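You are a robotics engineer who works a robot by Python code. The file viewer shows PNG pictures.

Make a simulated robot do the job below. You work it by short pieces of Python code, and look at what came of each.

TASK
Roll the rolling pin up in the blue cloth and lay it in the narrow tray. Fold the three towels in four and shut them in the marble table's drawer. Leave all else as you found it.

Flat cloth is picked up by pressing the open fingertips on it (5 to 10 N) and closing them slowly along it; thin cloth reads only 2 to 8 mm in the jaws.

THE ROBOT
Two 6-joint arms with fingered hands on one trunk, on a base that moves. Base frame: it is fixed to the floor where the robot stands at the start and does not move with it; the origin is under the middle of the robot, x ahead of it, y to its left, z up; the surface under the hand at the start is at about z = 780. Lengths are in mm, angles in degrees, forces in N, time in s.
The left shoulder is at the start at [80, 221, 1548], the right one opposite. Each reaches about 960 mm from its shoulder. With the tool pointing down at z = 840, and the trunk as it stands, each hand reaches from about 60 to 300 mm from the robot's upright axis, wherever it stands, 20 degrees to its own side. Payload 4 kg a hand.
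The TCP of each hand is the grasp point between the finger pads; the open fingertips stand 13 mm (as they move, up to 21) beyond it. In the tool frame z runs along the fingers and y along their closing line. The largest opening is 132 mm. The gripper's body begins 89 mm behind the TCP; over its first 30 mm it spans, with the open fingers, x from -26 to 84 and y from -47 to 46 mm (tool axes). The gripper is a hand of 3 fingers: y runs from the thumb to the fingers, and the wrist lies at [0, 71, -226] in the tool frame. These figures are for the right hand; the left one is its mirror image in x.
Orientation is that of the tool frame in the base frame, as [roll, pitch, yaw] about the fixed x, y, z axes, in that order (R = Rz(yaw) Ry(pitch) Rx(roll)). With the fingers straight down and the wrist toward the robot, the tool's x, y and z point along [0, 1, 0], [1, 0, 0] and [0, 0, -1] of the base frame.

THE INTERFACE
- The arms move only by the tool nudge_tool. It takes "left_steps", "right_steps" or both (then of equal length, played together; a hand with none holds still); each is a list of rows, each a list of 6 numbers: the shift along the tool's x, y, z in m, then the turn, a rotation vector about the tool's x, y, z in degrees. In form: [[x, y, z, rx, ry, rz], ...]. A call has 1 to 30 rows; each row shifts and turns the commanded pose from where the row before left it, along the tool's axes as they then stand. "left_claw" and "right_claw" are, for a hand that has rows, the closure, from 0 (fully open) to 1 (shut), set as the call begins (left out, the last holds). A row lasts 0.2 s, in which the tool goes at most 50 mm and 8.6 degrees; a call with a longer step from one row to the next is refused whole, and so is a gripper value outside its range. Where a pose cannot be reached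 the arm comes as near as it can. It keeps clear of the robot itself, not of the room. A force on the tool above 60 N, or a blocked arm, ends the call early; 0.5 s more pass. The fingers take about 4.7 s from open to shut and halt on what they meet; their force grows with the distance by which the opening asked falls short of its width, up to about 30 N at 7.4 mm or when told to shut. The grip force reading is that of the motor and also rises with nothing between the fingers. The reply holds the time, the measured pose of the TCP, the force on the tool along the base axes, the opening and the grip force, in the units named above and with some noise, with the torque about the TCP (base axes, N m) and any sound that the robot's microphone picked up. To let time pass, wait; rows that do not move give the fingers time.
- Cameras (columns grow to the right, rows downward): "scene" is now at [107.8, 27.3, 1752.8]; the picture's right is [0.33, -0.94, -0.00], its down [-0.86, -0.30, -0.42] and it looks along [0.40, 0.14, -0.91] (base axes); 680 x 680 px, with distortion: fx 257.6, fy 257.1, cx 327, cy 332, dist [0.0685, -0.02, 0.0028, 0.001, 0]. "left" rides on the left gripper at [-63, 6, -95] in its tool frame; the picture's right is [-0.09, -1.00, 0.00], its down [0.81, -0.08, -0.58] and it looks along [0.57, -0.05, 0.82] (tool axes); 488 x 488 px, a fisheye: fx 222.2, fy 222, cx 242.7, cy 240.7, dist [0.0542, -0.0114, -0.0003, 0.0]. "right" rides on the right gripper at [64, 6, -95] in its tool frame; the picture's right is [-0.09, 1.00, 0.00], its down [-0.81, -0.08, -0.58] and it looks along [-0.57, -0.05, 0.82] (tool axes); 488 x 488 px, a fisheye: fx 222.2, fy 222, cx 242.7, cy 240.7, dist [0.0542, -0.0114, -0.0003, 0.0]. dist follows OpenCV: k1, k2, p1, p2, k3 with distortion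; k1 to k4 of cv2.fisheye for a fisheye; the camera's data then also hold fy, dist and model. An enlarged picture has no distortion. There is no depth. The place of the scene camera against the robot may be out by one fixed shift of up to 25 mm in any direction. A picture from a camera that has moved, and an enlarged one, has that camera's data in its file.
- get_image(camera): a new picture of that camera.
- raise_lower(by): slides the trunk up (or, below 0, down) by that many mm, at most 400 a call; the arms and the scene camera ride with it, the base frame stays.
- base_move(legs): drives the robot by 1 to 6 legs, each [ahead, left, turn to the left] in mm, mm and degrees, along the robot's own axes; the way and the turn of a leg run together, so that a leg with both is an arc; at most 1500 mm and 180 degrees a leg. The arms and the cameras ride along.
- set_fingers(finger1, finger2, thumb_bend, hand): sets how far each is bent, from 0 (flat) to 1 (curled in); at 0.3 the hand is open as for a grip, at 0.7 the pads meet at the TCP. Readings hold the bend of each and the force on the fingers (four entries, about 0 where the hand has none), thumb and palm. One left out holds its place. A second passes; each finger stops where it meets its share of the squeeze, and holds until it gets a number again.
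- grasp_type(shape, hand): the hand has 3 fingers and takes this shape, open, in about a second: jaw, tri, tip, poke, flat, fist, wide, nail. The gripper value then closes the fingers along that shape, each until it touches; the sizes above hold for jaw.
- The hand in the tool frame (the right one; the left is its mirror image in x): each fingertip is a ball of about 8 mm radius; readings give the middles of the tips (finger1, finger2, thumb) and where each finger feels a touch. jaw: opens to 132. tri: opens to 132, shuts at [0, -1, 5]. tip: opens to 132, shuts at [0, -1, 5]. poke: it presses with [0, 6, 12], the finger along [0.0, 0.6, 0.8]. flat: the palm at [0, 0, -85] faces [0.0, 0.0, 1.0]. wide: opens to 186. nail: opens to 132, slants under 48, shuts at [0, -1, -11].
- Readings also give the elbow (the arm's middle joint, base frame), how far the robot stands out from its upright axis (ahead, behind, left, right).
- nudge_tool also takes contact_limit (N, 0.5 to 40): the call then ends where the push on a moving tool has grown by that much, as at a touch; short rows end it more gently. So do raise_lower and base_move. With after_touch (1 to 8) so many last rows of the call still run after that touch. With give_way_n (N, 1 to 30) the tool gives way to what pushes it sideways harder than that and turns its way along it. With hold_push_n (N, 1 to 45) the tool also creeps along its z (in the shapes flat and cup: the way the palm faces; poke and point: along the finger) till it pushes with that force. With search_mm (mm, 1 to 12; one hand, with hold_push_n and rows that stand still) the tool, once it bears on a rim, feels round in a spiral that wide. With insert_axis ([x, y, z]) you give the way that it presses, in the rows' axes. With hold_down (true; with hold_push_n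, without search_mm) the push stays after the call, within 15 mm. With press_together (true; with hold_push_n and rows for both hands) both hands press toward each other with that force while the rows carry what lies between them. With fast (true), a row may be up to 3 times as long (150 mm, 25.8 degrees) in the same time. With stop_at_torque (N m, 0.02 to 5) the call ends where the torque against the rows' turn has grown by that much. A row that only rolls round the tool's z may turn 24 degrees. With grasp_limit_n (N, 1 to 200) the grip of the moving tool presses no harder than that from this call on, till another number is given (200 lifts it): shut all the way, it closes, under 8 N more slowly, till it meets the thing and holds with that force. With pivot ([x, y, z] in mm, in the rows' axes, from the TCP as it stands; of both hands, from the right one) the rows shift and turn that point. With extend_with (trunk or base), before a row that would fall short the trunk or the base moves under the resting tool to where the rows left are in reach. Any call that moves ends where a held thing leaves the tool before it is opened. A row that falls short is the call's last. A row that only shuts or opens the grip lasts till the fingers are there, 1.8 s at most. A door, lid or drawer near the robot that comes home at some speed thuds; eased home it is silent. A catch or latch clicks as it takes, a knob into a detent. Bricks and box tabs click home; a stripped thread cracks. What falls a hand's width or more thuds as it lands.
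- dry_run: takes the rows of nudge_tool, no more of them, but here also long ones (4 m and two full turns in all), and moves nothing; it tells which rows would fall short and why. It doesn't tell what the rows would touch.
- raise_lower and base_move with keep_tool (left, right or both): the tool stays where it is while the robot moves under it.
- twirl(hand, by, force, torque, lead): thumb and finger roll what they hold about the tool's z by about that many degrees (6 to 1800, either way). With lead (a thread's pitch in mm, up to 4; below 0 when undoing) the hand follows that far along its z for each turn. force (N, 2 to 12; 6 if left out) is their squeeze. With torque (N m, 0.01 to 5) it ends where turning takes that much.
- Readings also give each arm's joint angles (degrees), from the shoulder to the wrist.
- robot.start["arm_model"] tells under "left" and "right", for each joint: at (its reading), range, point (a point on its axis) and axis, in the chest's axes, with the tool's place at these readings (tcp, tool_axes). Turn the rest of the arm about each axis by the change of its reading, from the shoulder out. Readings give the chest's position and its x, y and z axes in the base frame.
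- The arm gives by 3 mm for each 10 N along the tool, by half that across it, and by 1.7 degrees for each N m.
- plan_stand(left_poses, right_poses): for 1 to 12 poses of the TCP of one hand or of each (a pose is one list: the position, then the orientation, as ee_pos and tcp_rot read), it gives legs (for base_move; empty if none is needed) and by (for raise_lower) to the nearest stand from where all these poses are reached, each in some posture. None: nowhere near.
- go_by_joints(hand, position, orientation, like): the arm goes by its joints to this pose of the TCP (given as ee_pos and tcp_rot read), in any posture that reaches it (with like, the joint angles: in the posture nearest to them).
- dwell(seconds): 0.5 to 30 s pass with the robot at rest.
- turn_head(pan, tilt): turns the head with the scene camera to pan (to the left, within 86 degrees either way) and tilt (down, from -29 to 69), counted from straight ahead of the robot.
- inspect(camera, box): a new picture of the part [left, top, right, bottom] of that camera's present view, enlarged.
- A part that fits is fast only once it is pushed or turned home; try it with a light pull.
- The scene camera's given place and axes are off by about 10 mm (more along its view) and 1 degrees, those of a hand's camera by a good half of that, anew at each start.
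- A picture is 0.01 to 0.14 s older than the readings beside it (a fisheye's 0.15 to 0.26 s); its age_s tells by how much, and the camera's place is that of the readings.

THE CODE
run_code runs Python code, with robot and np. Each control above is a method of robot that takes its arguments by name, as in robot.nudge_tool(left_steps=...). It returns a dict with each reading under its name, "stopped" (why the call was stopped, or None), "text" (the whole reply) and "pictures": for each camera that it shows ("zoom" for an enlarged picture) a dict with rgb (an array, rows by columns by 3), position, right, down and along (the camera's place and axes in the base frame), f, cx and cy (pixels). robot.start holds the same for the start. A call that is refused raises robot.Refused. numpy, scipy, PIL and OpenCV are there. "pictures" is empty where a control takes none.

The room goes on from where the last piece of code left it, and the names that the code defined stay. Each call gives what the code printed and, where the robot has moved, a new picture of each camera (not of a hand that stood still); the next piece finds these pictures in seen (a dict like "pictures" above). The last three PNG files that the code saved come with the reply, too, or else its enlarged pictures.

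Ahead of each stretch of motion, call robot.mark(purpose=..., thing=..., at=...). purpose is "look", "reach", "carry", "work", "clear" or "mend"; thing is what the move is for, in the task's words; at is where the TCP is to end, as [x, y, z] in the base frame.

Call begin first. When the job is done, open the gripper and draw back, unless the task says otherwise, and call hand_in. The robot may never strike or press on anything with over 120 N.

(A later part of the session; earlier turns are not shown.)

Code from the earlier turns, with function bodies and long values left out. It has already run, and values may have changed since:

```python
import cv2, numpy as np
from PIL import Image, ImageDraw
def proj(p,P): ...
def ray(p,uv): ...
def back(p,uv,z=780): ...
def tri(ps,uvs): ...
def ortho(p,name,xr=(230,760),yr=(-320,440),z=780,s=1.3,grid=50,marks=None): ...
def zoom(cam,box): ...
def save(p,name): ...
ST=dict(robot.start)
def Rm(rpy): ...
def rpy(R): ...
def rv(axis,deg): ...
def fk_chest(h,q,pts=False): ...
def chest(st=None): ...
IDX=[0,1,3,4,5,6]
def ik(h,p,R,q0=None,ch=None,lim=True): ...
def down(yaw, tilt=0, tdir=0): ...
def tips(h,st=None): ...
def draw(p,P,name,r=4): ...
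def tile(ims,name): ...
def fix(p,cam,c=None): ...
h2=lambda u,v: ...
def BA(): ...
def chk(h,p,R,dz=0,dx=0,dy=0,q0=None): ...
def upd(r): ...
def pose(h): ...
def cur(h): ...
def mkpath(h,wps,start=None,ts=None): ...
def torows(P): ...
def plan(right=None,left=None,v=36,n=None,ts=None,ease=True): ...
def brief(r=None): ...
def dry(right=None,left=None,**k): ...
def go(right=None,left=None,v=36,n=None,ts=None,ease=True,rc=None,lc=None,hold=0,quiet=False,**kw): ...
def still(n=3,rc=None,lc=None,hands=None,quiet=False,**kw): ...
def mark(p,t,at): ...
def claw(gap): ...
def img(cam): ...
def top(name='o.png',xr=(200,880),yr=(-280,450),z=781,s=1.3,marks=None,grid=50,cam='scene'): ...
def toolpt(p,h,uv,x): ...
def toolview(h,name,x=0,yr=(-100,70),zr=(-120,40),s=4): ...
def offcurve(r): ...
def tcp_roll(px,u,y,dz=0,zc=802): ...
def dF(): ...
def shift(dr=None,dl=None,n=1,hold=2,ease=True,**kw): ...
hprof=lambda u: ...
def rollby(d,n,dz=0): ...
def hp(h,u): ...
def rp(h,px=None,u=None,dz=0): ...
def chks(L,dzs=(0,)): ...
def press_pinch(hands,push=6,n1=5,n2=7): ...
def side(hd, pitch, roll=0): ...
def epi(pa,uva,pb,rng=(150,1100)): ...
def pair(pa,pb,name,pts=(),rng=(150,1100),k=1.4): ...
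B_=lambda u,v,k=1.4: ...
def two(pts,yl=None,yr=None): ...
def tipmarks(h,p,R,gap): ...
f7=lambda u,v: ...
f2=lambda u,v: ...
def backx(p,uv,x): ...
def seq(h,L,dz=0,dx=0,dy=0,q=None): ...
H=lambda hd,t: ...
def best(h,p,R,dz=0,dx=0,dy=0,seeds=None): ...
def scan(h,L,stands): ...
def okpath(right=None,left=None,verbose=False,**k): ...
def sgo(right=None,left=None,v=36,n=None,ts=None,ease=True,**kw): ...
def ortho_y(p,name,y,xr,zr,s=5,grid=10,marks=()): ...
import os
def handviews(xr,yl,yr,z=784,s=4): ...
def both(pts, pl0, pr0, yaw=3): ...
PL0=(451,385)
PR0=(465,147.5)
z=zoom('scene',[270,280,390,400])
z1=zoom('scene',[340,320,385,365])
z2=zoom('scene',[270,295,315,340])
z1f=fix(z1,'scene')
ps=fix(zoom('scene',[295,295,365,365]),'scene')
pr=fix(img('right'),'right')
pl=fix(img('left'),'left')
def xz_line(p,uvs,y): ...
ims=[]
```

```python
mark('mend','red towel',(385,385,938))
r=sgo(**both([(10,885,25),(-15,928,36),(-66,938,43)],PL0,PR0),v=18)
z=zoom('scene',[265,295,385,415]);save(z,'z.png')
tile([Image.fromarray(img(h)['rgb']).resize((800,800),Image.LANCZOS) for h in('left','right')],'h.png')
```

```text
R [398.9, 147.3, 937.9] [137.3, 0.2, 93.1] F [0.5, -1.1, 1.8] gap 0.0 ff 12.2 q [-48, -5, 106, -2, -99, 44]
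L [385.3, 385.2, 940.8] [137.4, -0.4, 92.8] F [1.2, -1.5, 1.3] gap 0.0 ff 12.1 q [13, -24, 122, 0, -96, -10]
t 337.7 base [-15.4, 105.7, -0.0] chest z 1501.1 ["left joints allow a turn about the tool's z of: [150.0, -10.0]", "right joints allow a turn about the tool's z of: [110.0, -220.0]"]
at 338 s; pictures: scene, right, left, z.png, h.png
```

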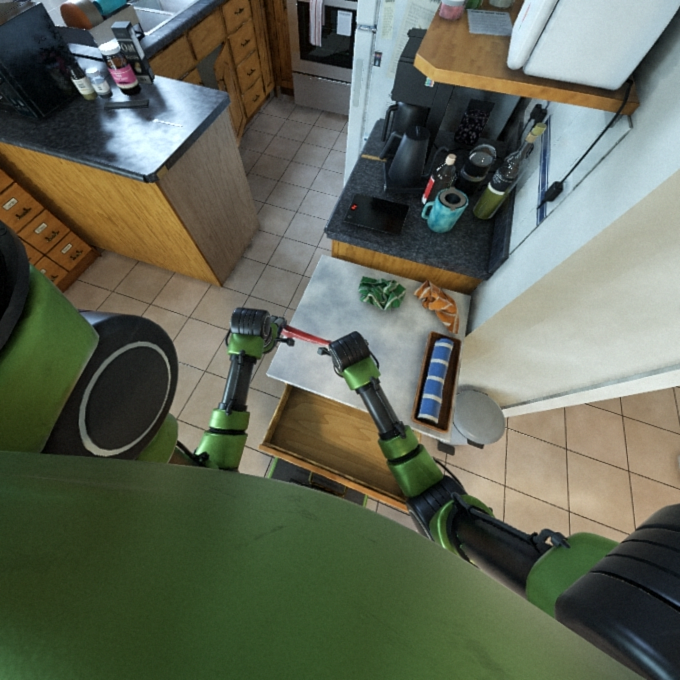

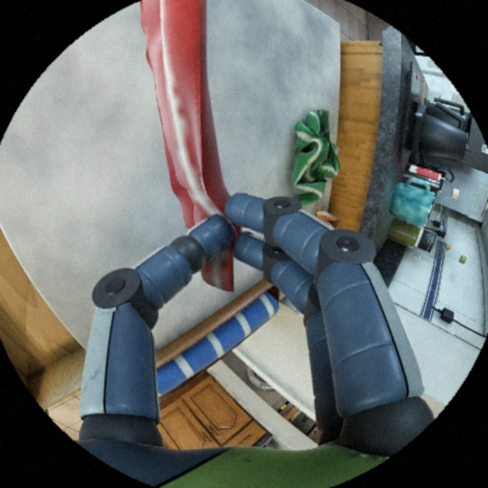

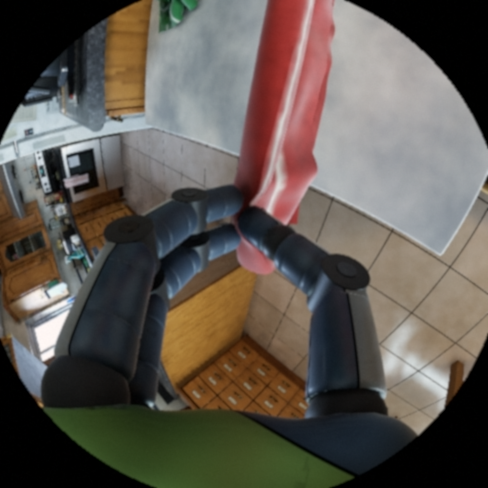

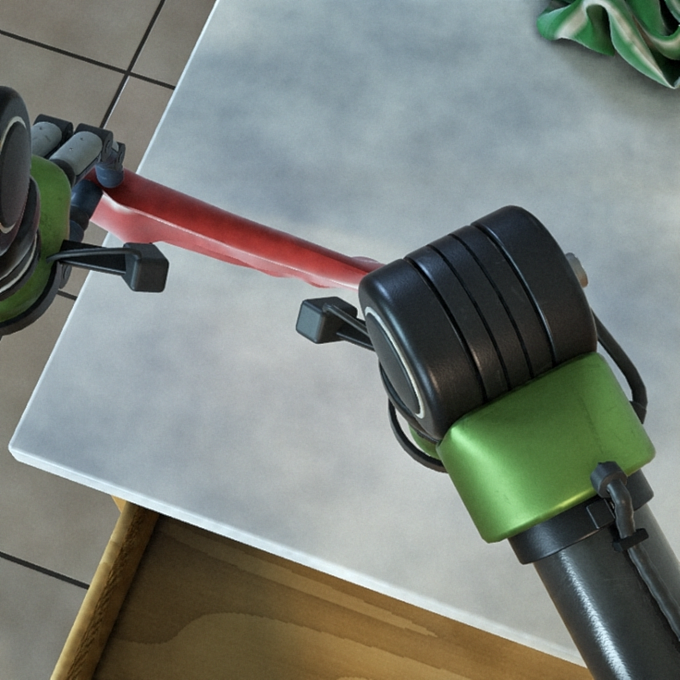

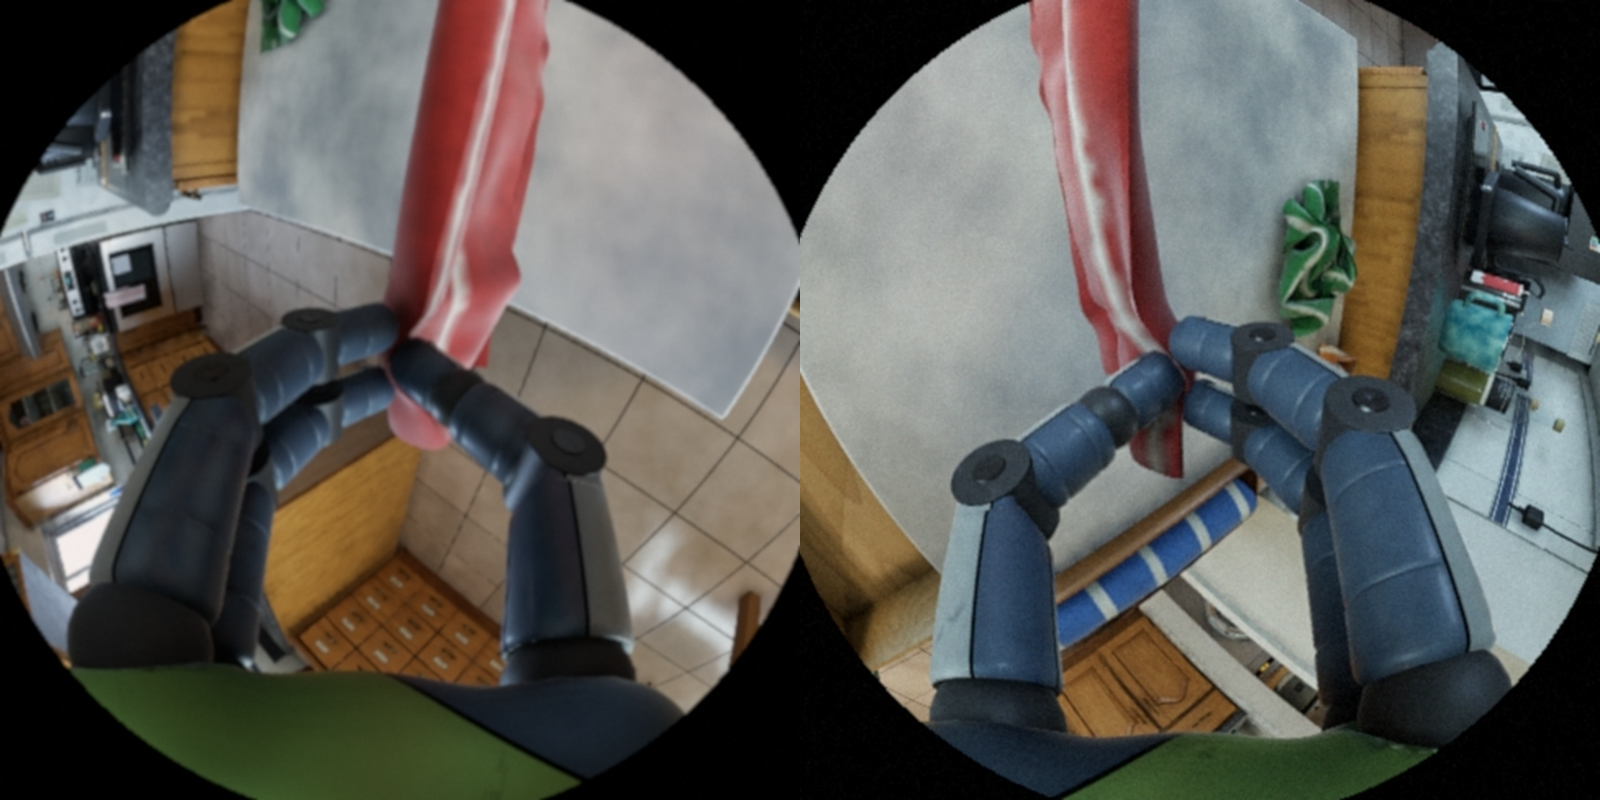

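```python
zl=fix(zoom('left',[230,120,350,240]),'left');zr=fix(zoom('right',[130,130,250,250]),'right');zs=fix(zoom('scene',[275,315,335,375]),'scene')
tile([Image.fromarray(zl['rgb']),Image.fromarray(zr['rgb']),Image.fromarray(zs['rgb'])],'h.png')
pl=fix(img('left'),'left');pr=fix(img('right'),'right')
def at_y(p,uv,y):
    d=ray(p,[uv])[0];o=np.array(p['position']);return (o+d*(y-o[1])/d[1]).round(0)
print('left corner',at_y(pl,(488/1.639,366/1.639),441),at_y(pl,(470/1.639,368/1.639),441),at_y(pl,(420/1.639,450/1.639),441))
print('right corner',at_y(pr,(305/1.639,372/1.639),103),at_y(pr,(375/1.639,478/1.639),103),at_y(pr,(332/1.639,450/1.639),103))
```

```text
left corner [403. 441. 819.] [409. 441. 832.] [384. 441. 912.]
right corner [420. 103. 836.] [395. 103. 930.] [393. 103. 905.]
at 338 s; pictures: h.png
```

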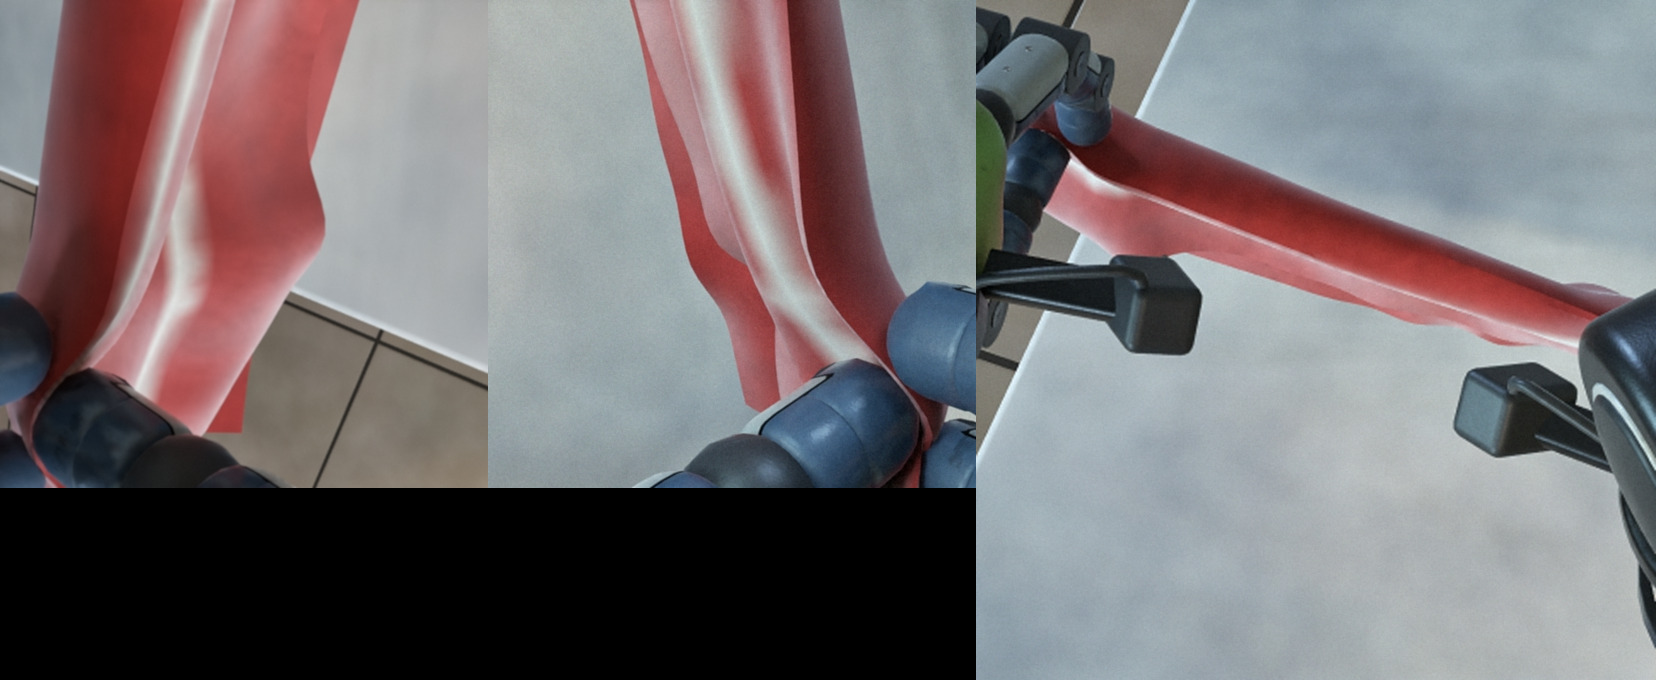

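```python
mark('mend','red towel',(530,385,802))
r=sgo(**both([(-62,910,38),(-48,899,34),(-18,890,28),(25,856,15),(62,820,5),(80,803,2)],PL0,PR0),v=11)
p=top(xr=(340,600),yr=(60,480),s=2.4,grid=20,z=784)
tile([Image.fromarray(img(h)['rgb']).resize((800,800),Image.LANCZOS) for h in('left','right')],'h.png')
```

```text
24 rows: right hand would fall short: row 21, 22, 23, 24 (row 21: the arm is stretched; short by 10.0 mm and 1.0 degrees; the last pose is in reach with the trunk moved by -100.0 mm; with extend_with the robot looks for a place from which the rows are in reach)
left fingertips at the last pose, as now bent (base frame): [[538.0, 373.0, 797.0], [534.0, 397.0, 797.0], [522.0, 384.0, 799.0]]
right fingertips at the last pose, as now bent (base frame): [[547.0, 161.0, 799.0], [548.0, 137.0, 798.0], [534.0, 148.0, 799.0]]
NOT RUN
at 338 s; pictures: scene, o.png, h.png
```

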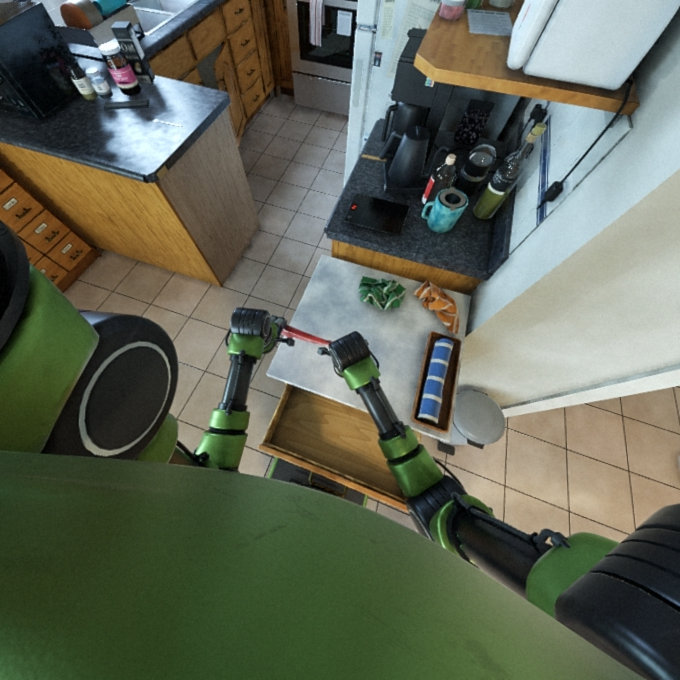

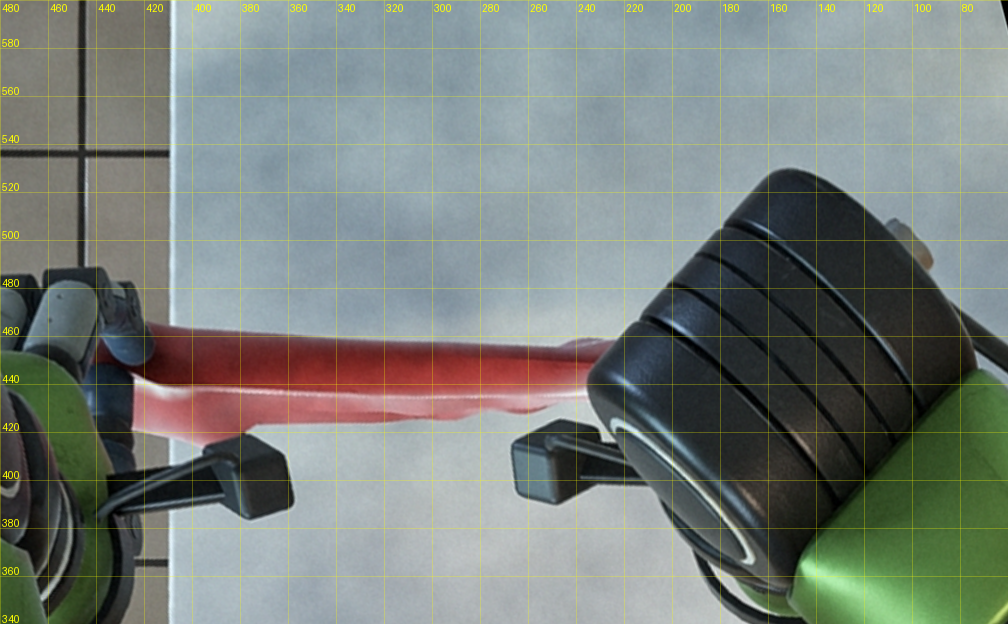

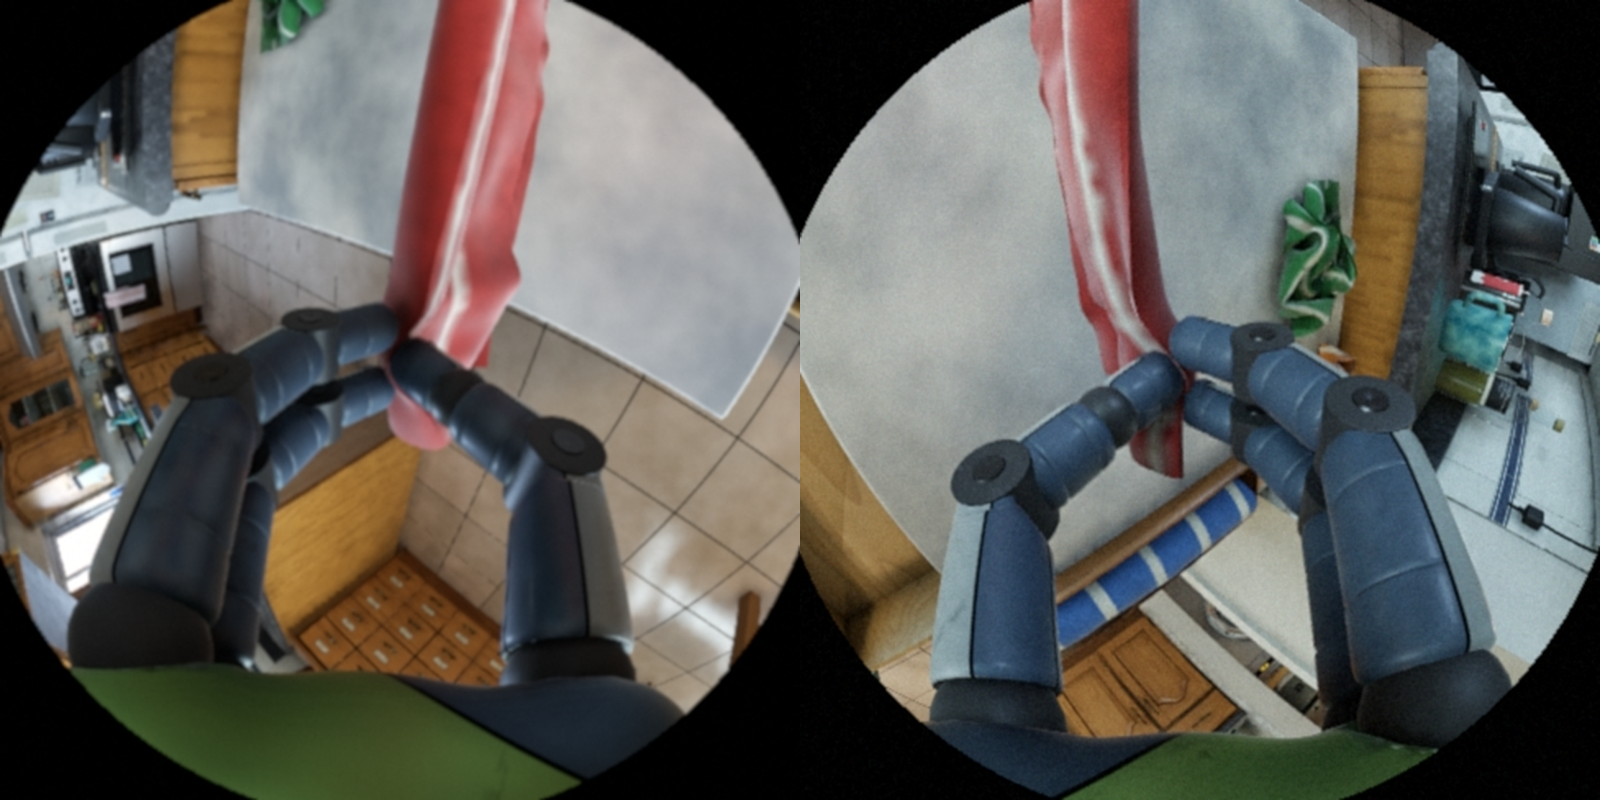

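```python
pts=[(-50,899,37),(-20,890,31),(25,856,20),(62,820,11),(80,804,7)]
B=both(pts,PL0,PR0)
ok=True
for h in B:
    q=ST[h+'_joint angles']
    for p_,R_ in B[h]:
        q,e=chk(h,p_,R_,-30,q0=q);print(h,q[IDX].round(),round(e));ok&=e<1
if ok:
    upd(robot.raise_lower(by=-30))
    r=sgo(**B,v=11)
    p=top(xr=(340,600),yr=(60,480),s=2.4,grid=20,z=784)
    tile([Image.fromarray(img(h)['rgb']).resize((800,800),Image.LANCZOS) for h in('left','right')],'h.png')
```

```text
left [  11.  -18.  117.   -0. -103.   -8.] 0
left [  10.   -9.  110.   -1. -109.   -7.] 0
left [   8.    4.   91.   -2. -115.   -5.] 0
left [   7.   17.   68.   -2. -114.   -4.] 0
left [   7.   25.   53.   -2. -111.   -4.] 0
right [ -43.   -1.  101.    2. -103.   40.] 0
right [ -38.    6.   94.    5. -107.   36.] 0
right [ -32.   18.   73.   10. -108.   31.] 0
right [ -28.   33.   42.   12. -102.   25.] 0
right [-27.  48.  12.  13. -90.  20.] 10
at 338 s; pictures: none, as the robot has not moved
```

```python
pts=[(-84,905,42),(-70,897,39),(-44,889,34),(0,856,23),(37,820,13),(56,804,9)]
B=both(pts,PL0,PR0)
ok=True
for h in B:
    q=ST[h+'_joint angles']
    for p_,R_ in B[h]:
        q,e=chk(h,p_,R_,-25,q0=q);print(h,q[IDX].round(),round(e));ok&=e<1
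if ok:
    mark('mend','red towel',(507,385,804))
    upd(robot.raise_lower(by=-25))
    r=sgo(**B,v=11)
    p=top(xr=(340,600),yr=(60,480),s=2.4,grid=20,z=784)
    tile([Image.fromarray(img(h)['rgb']).resize((800,800),Image.LANCZOS) for h in('left','right')],'h.png')
```

```text
left [ 14. -26. 122.   0. -94. -11.] 0
left [ 13. -22. 119.  -0. -98. -10.] 0
left [  11.  -15.  113.   -1. -104.   -8.] 0
left [   9.   -2.   96.   -2. -112.   -6.] 0
left [   7.   11.   75.   -2. -113.   -5.] 0
left [   7.   18.   62.   -2. -111.   -4.] 0
right [-49.  -6. 106.  -1. -98.  46.] 0
right [ -46.   -4.  103.    1. -100.   43.] 0
right [ -41.    1.   97.    4. -103.   39.] 0
right [ -34.   13.   79.    9. -106.   33.] 0
right [ -30.   26.   53.   12. -103.   27.] 0
right [-28.  38.  30.  13. -96.  23.] 0
R [521.2, 148.1, 803.8] [170.5, -0.1, 93.1] F [-0.1, -0.6, 1.5] gap 0.0 ff 12.1 q [-28, 35, 36, 13, -98, 24]
L [506.7, 383.5, 804.4] [170.8, 0.2, 93.0] F [-0.8, -0.3, 3.3] gap 0.0 ff 12.0 q [7, 17, 64, -2, -112, -4]
t 343.6 base [-15.5, 105.7, -0.0] chest z 1476.3 ["left joints allow a turn about the tool's z of: [170.0, -180.0]", "right joints allow a turn about the tool's z of: [140.0, -200.0]"]
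at 344 s; pictures: scene, right, left, o.png, h.png
```

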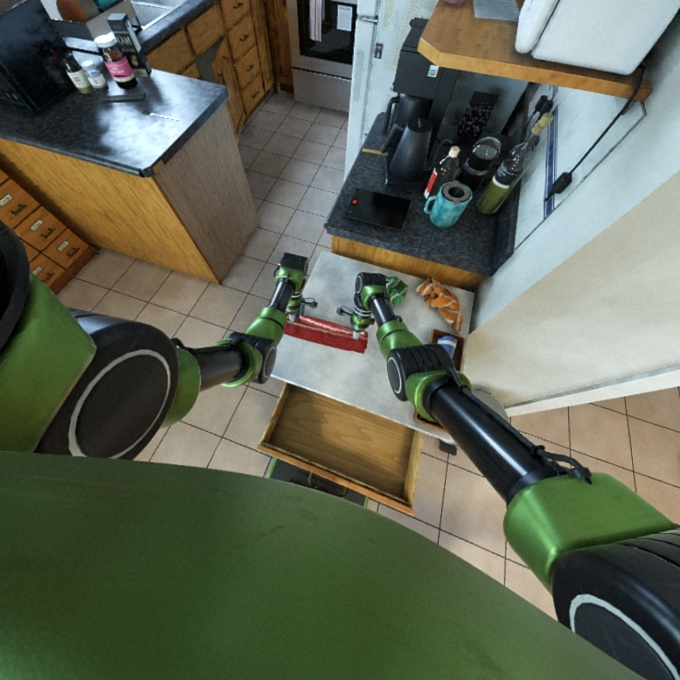

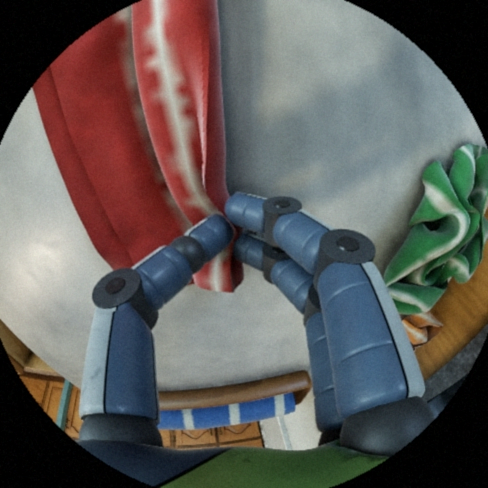

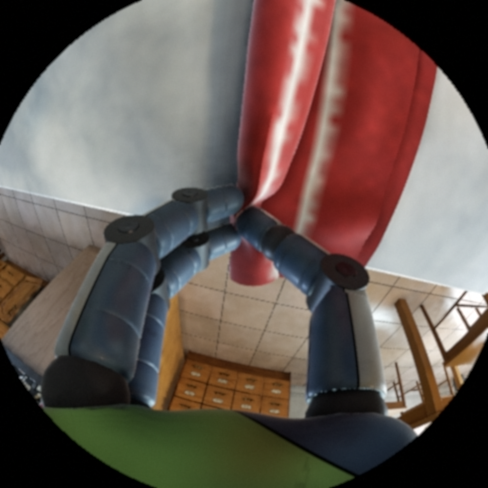

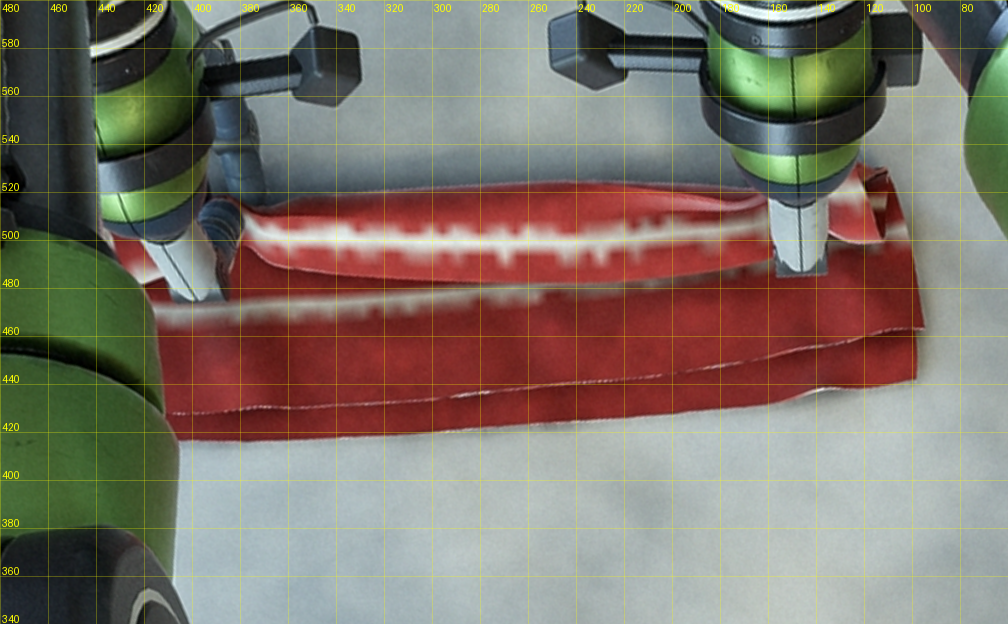

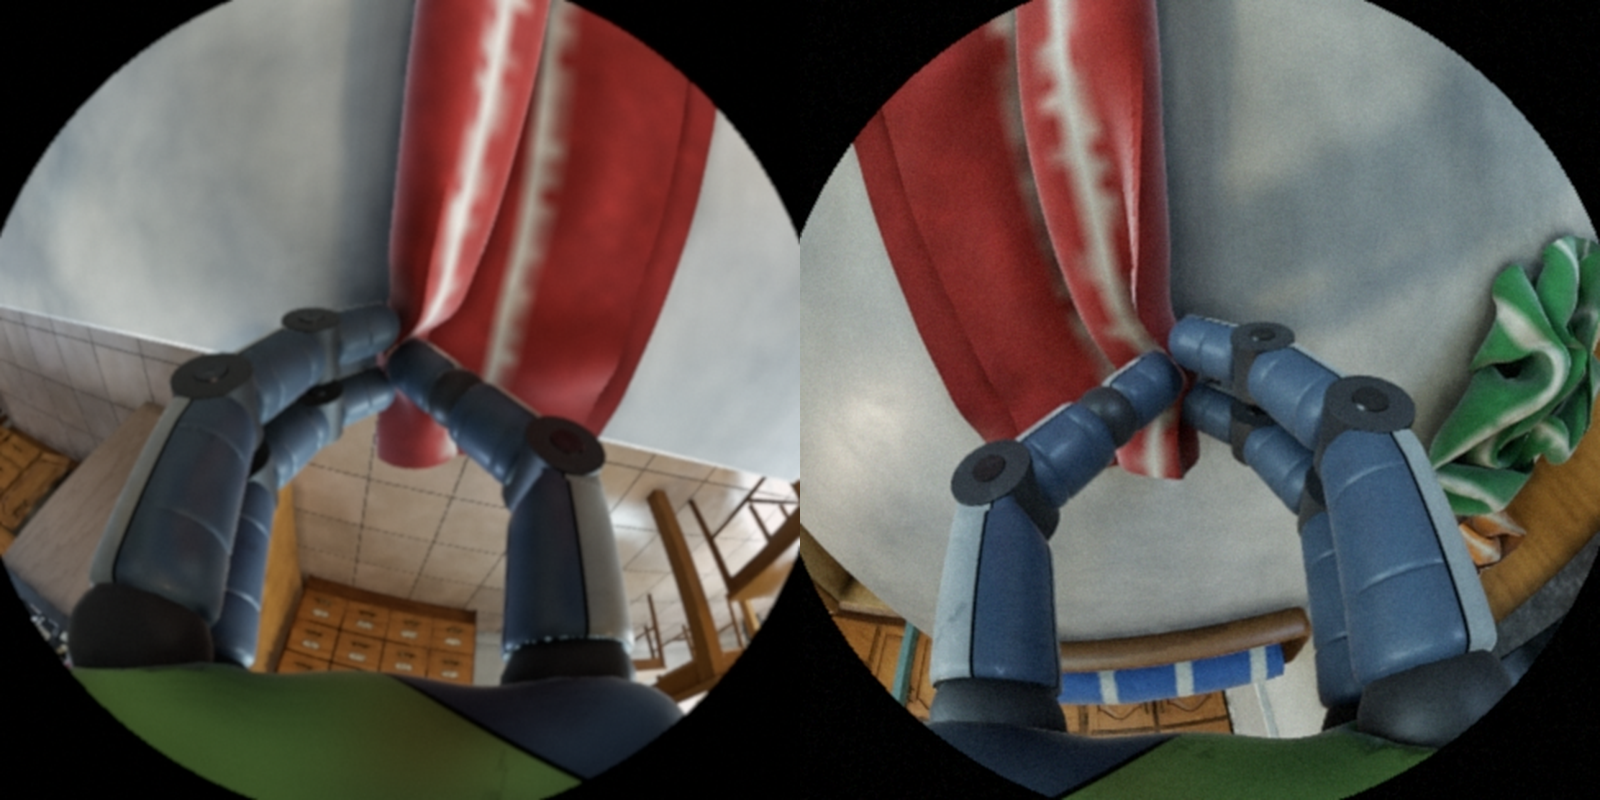

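```python
z1=zoom('scene',[345,325,375,355]);z2=zoom('right',[30,130,170,270]);z3=zoom('left',[330,130,450,270])
tile([Image.fromarray(z1['rgb']),Image.fromarray(z2['rgb']).resize((680,680)),Image.fromarray(z3['rgb']).resize((680,680))],'h.png')
```

```text
at 344 s; pictures: none, as the robot has not moved
```

View /tmp/h.png

```text
The path /tmp/h.png does not exist. Please provide a valid path.
```

```python
print(os.getcwd())
tile([Image.fromarray(z1['rgb']),Image.fromarray(z2['rgb']).resize((680,680)),Image.fromarray(z3['rgb']).resize((680,680))],'k.png')
print(Image.open('k.png').size)
Image.fromarray(z1['rgb']).save('z.png')
```

```text
/workdir/runs/start0
(2040, 680)
at 344 s; pictures: z.png
```

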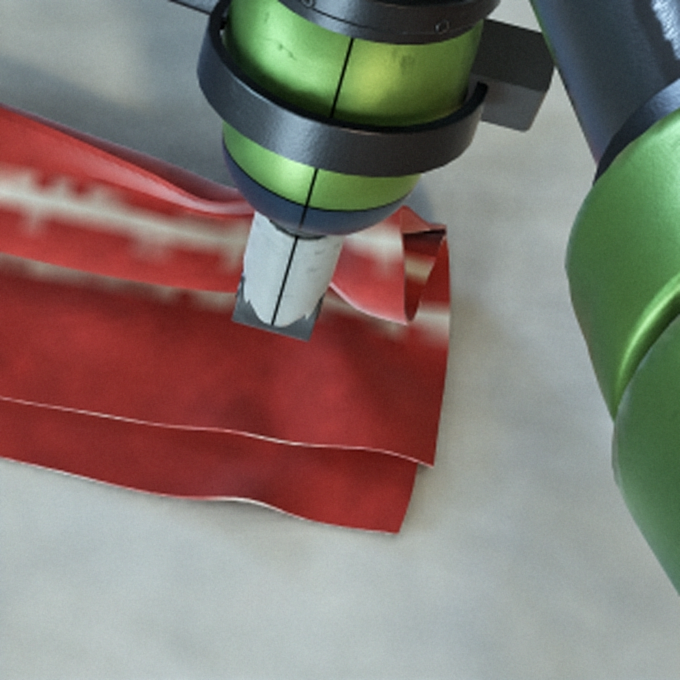

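```python
r=still(8,lc=claw(62),rc=claw(62))
for h in('left','right'): print(tips(h).round(1))
p=top(xr=(380,600),yr=(60,480),s=2.4,grid=20,z=784)
tile([Image.fromarray(img(h)['rgb']).resize((800,800),Image.LANCZOS) for h in('left','right')],'h.png')
```

```text
R [521.4, 148.2, 803.6] [170.6, -0.1, 93.1] F [0.1, -0.9, 1.4] gap 61.9 ff 0.0 q [-28, 35, 36, 13, -98, 24]
L [506.9, 384.0, 803.2] [170.9, 0.3, 92.9] F [0.1, 0.4, 1.1] gap 61.6 ff 0.0 q [7, 17, 64, -2, -112, -4]
t 346.2 base [-15.4, 105.7, -0.0] chest z 1476.3 ["left joints allow a turn about the tool's z of: [170.0, -180.0]", "right joints allow a turn about the tool's z of: [140.0, -200.0]"]
[[547.4 374.4 804.8]
 [545.3 397.9 803.9]
 [467.9 382.5 792.1]]
[[560.8 162.3 804.2]
 [562.5 137.9 804.3]
 [483.5 145.6 792.9]]
at 346 s; pictures: scene, right, left, o.png, h.png
```

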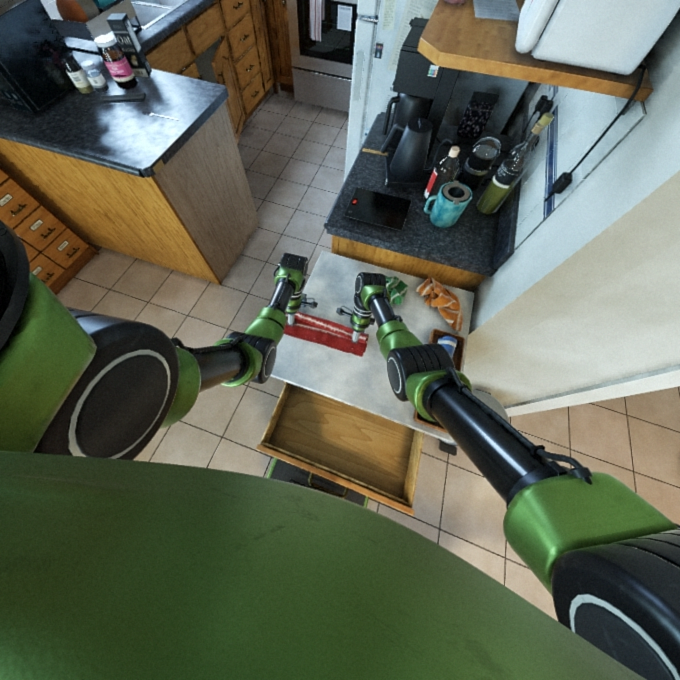

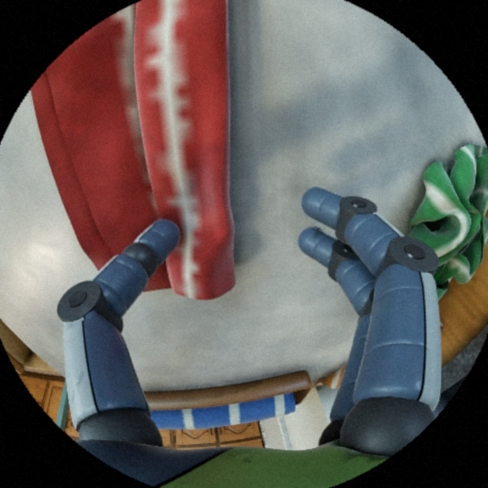

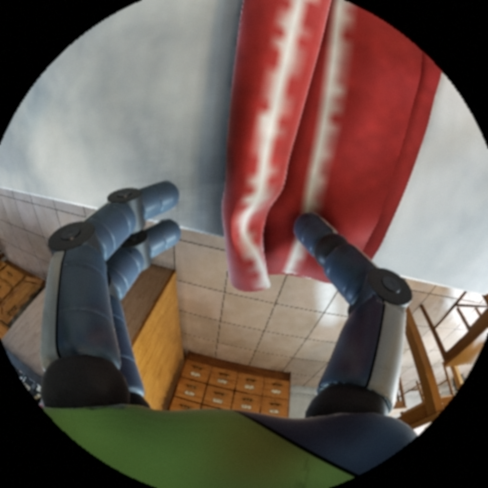

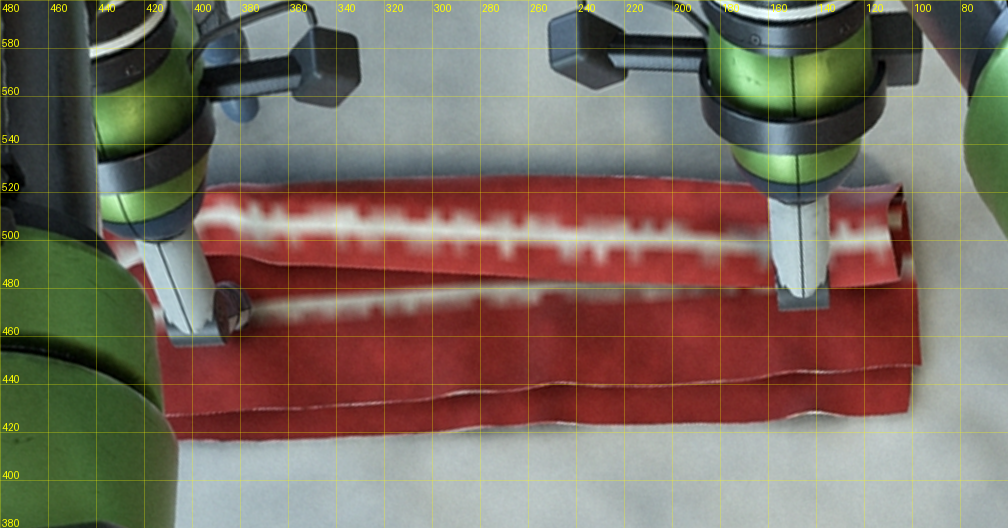

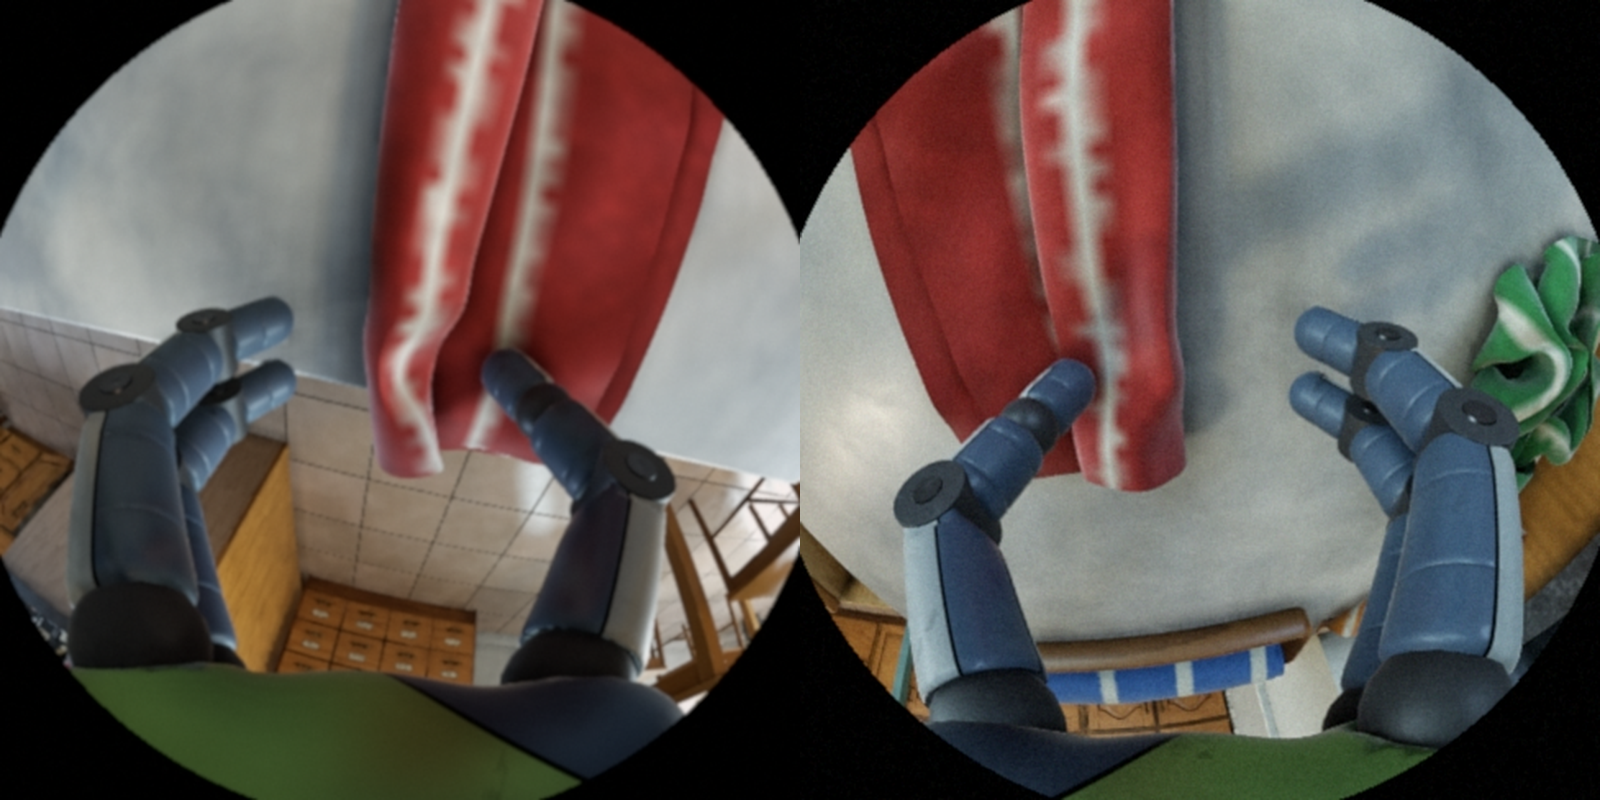

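```python
ps=fix(zoom('scene',[280,295,375,390]),'scene');pl=fix(img('left'),'left');pr=fix(img('right'),'right')
for z in (790,800):
    ims=[]
    for p,yr in((ps,(170,400)),(pl,(280,400)),(pr,(170,290))):
        ortho(p,'t.png',xr=(410,540),yr=yr,z=z,s=4,grid=10);ims.append(Image.open('t.png').copy())
    tile(ims,'k%d.png'%z)
os.remove('t.png');print([np.round(p['position']) for p in(ps,pl,pr)])
```

```text
[array([ 100.,  123., 1675.]), array([497., 325., 901.]), array([512., 207., 896.])]
at 346 s; pictures: k790.png, k800.png
```

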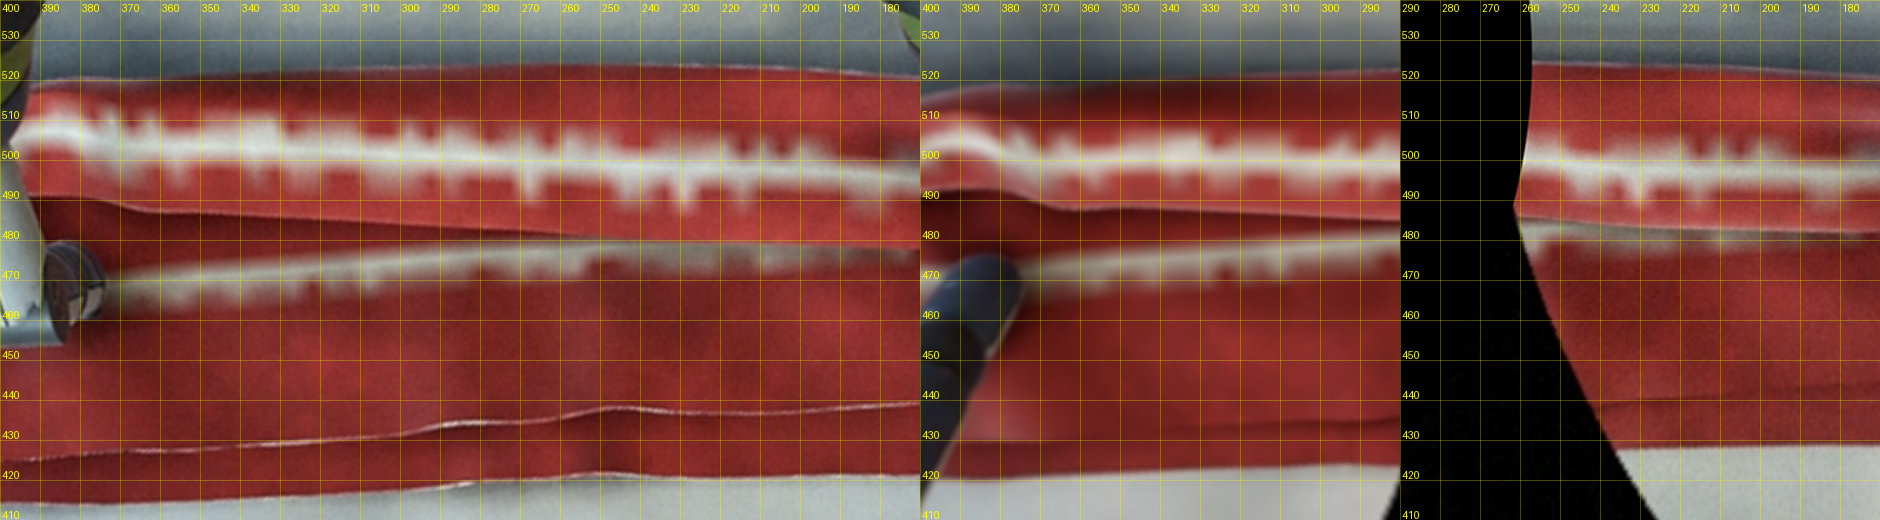

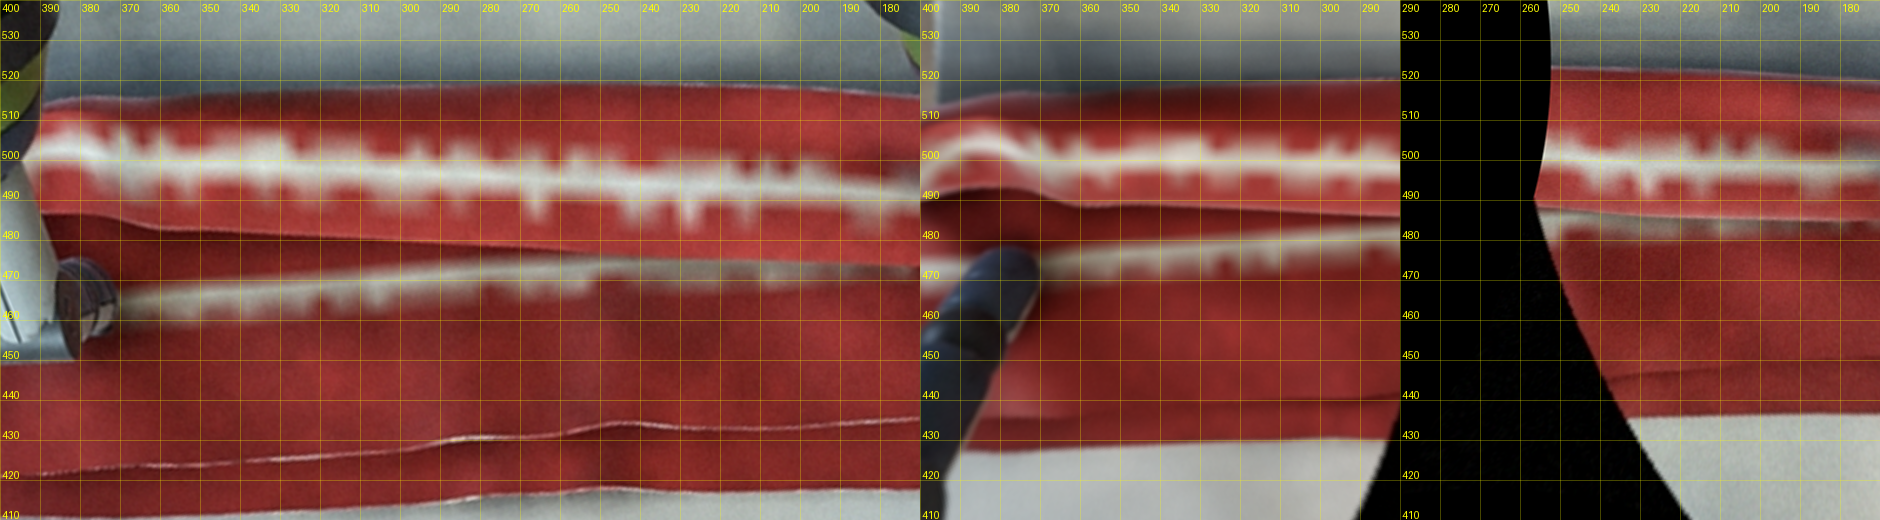

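```python
mark('mend','red towel',(590,384,808))
WL=[((514,384,807),down(3,10,3)),((560,384,808.5),down(3,12,3))]
WR=[((524,148,807.5),down(3,11,3)),((556,148,810),down(3,15,3))]
r=sgo(left=WL,right=WR,v=9)
for h in('left','right'): print(tips(h).round(1))
p=top(xr=(380,600),yr=(60,480),s=2.4,grid=20,z=784)
tile([Image.fromarray(img(h)['rgb']).resize((800,800),Image.LANCZOS) for h in('left','right')],'h.png')
```

```text
R [555.9, 147.3, 810.2] [165.3, -0.3, 93.2] F [-0.1, -0.9, 0.7] gap 61.6 ff 0.1 q [-27, 37, 34, 10, -93, 23]
L [560.3, 383.8, 808.3] [168.3, 0.0, 92.9] F [0.0, 0.7, 0.5] gap 61.9 ff 0.0 q [6, 25, 53, -2, -106, -3]
t 349.3 base [-15.4, 105.7, -0.0] chest z 1476.3 ["left joints allow a turn about the tool's z of: [170.0, -180.0]", "right joints allow a turn about the tool's z of: [140.0, -200.0]"]
[[600.7 374.2 811.7]
 [598.6 397.7 810.9]
 [521.8 382.4 795.4]]
[[595.1 161.4 814.5]
 [596.8 137.  814.6]
 [519.2 144.7 796. ]]
at 349 s; pictures: scene, right, left, o.png, h.png
```

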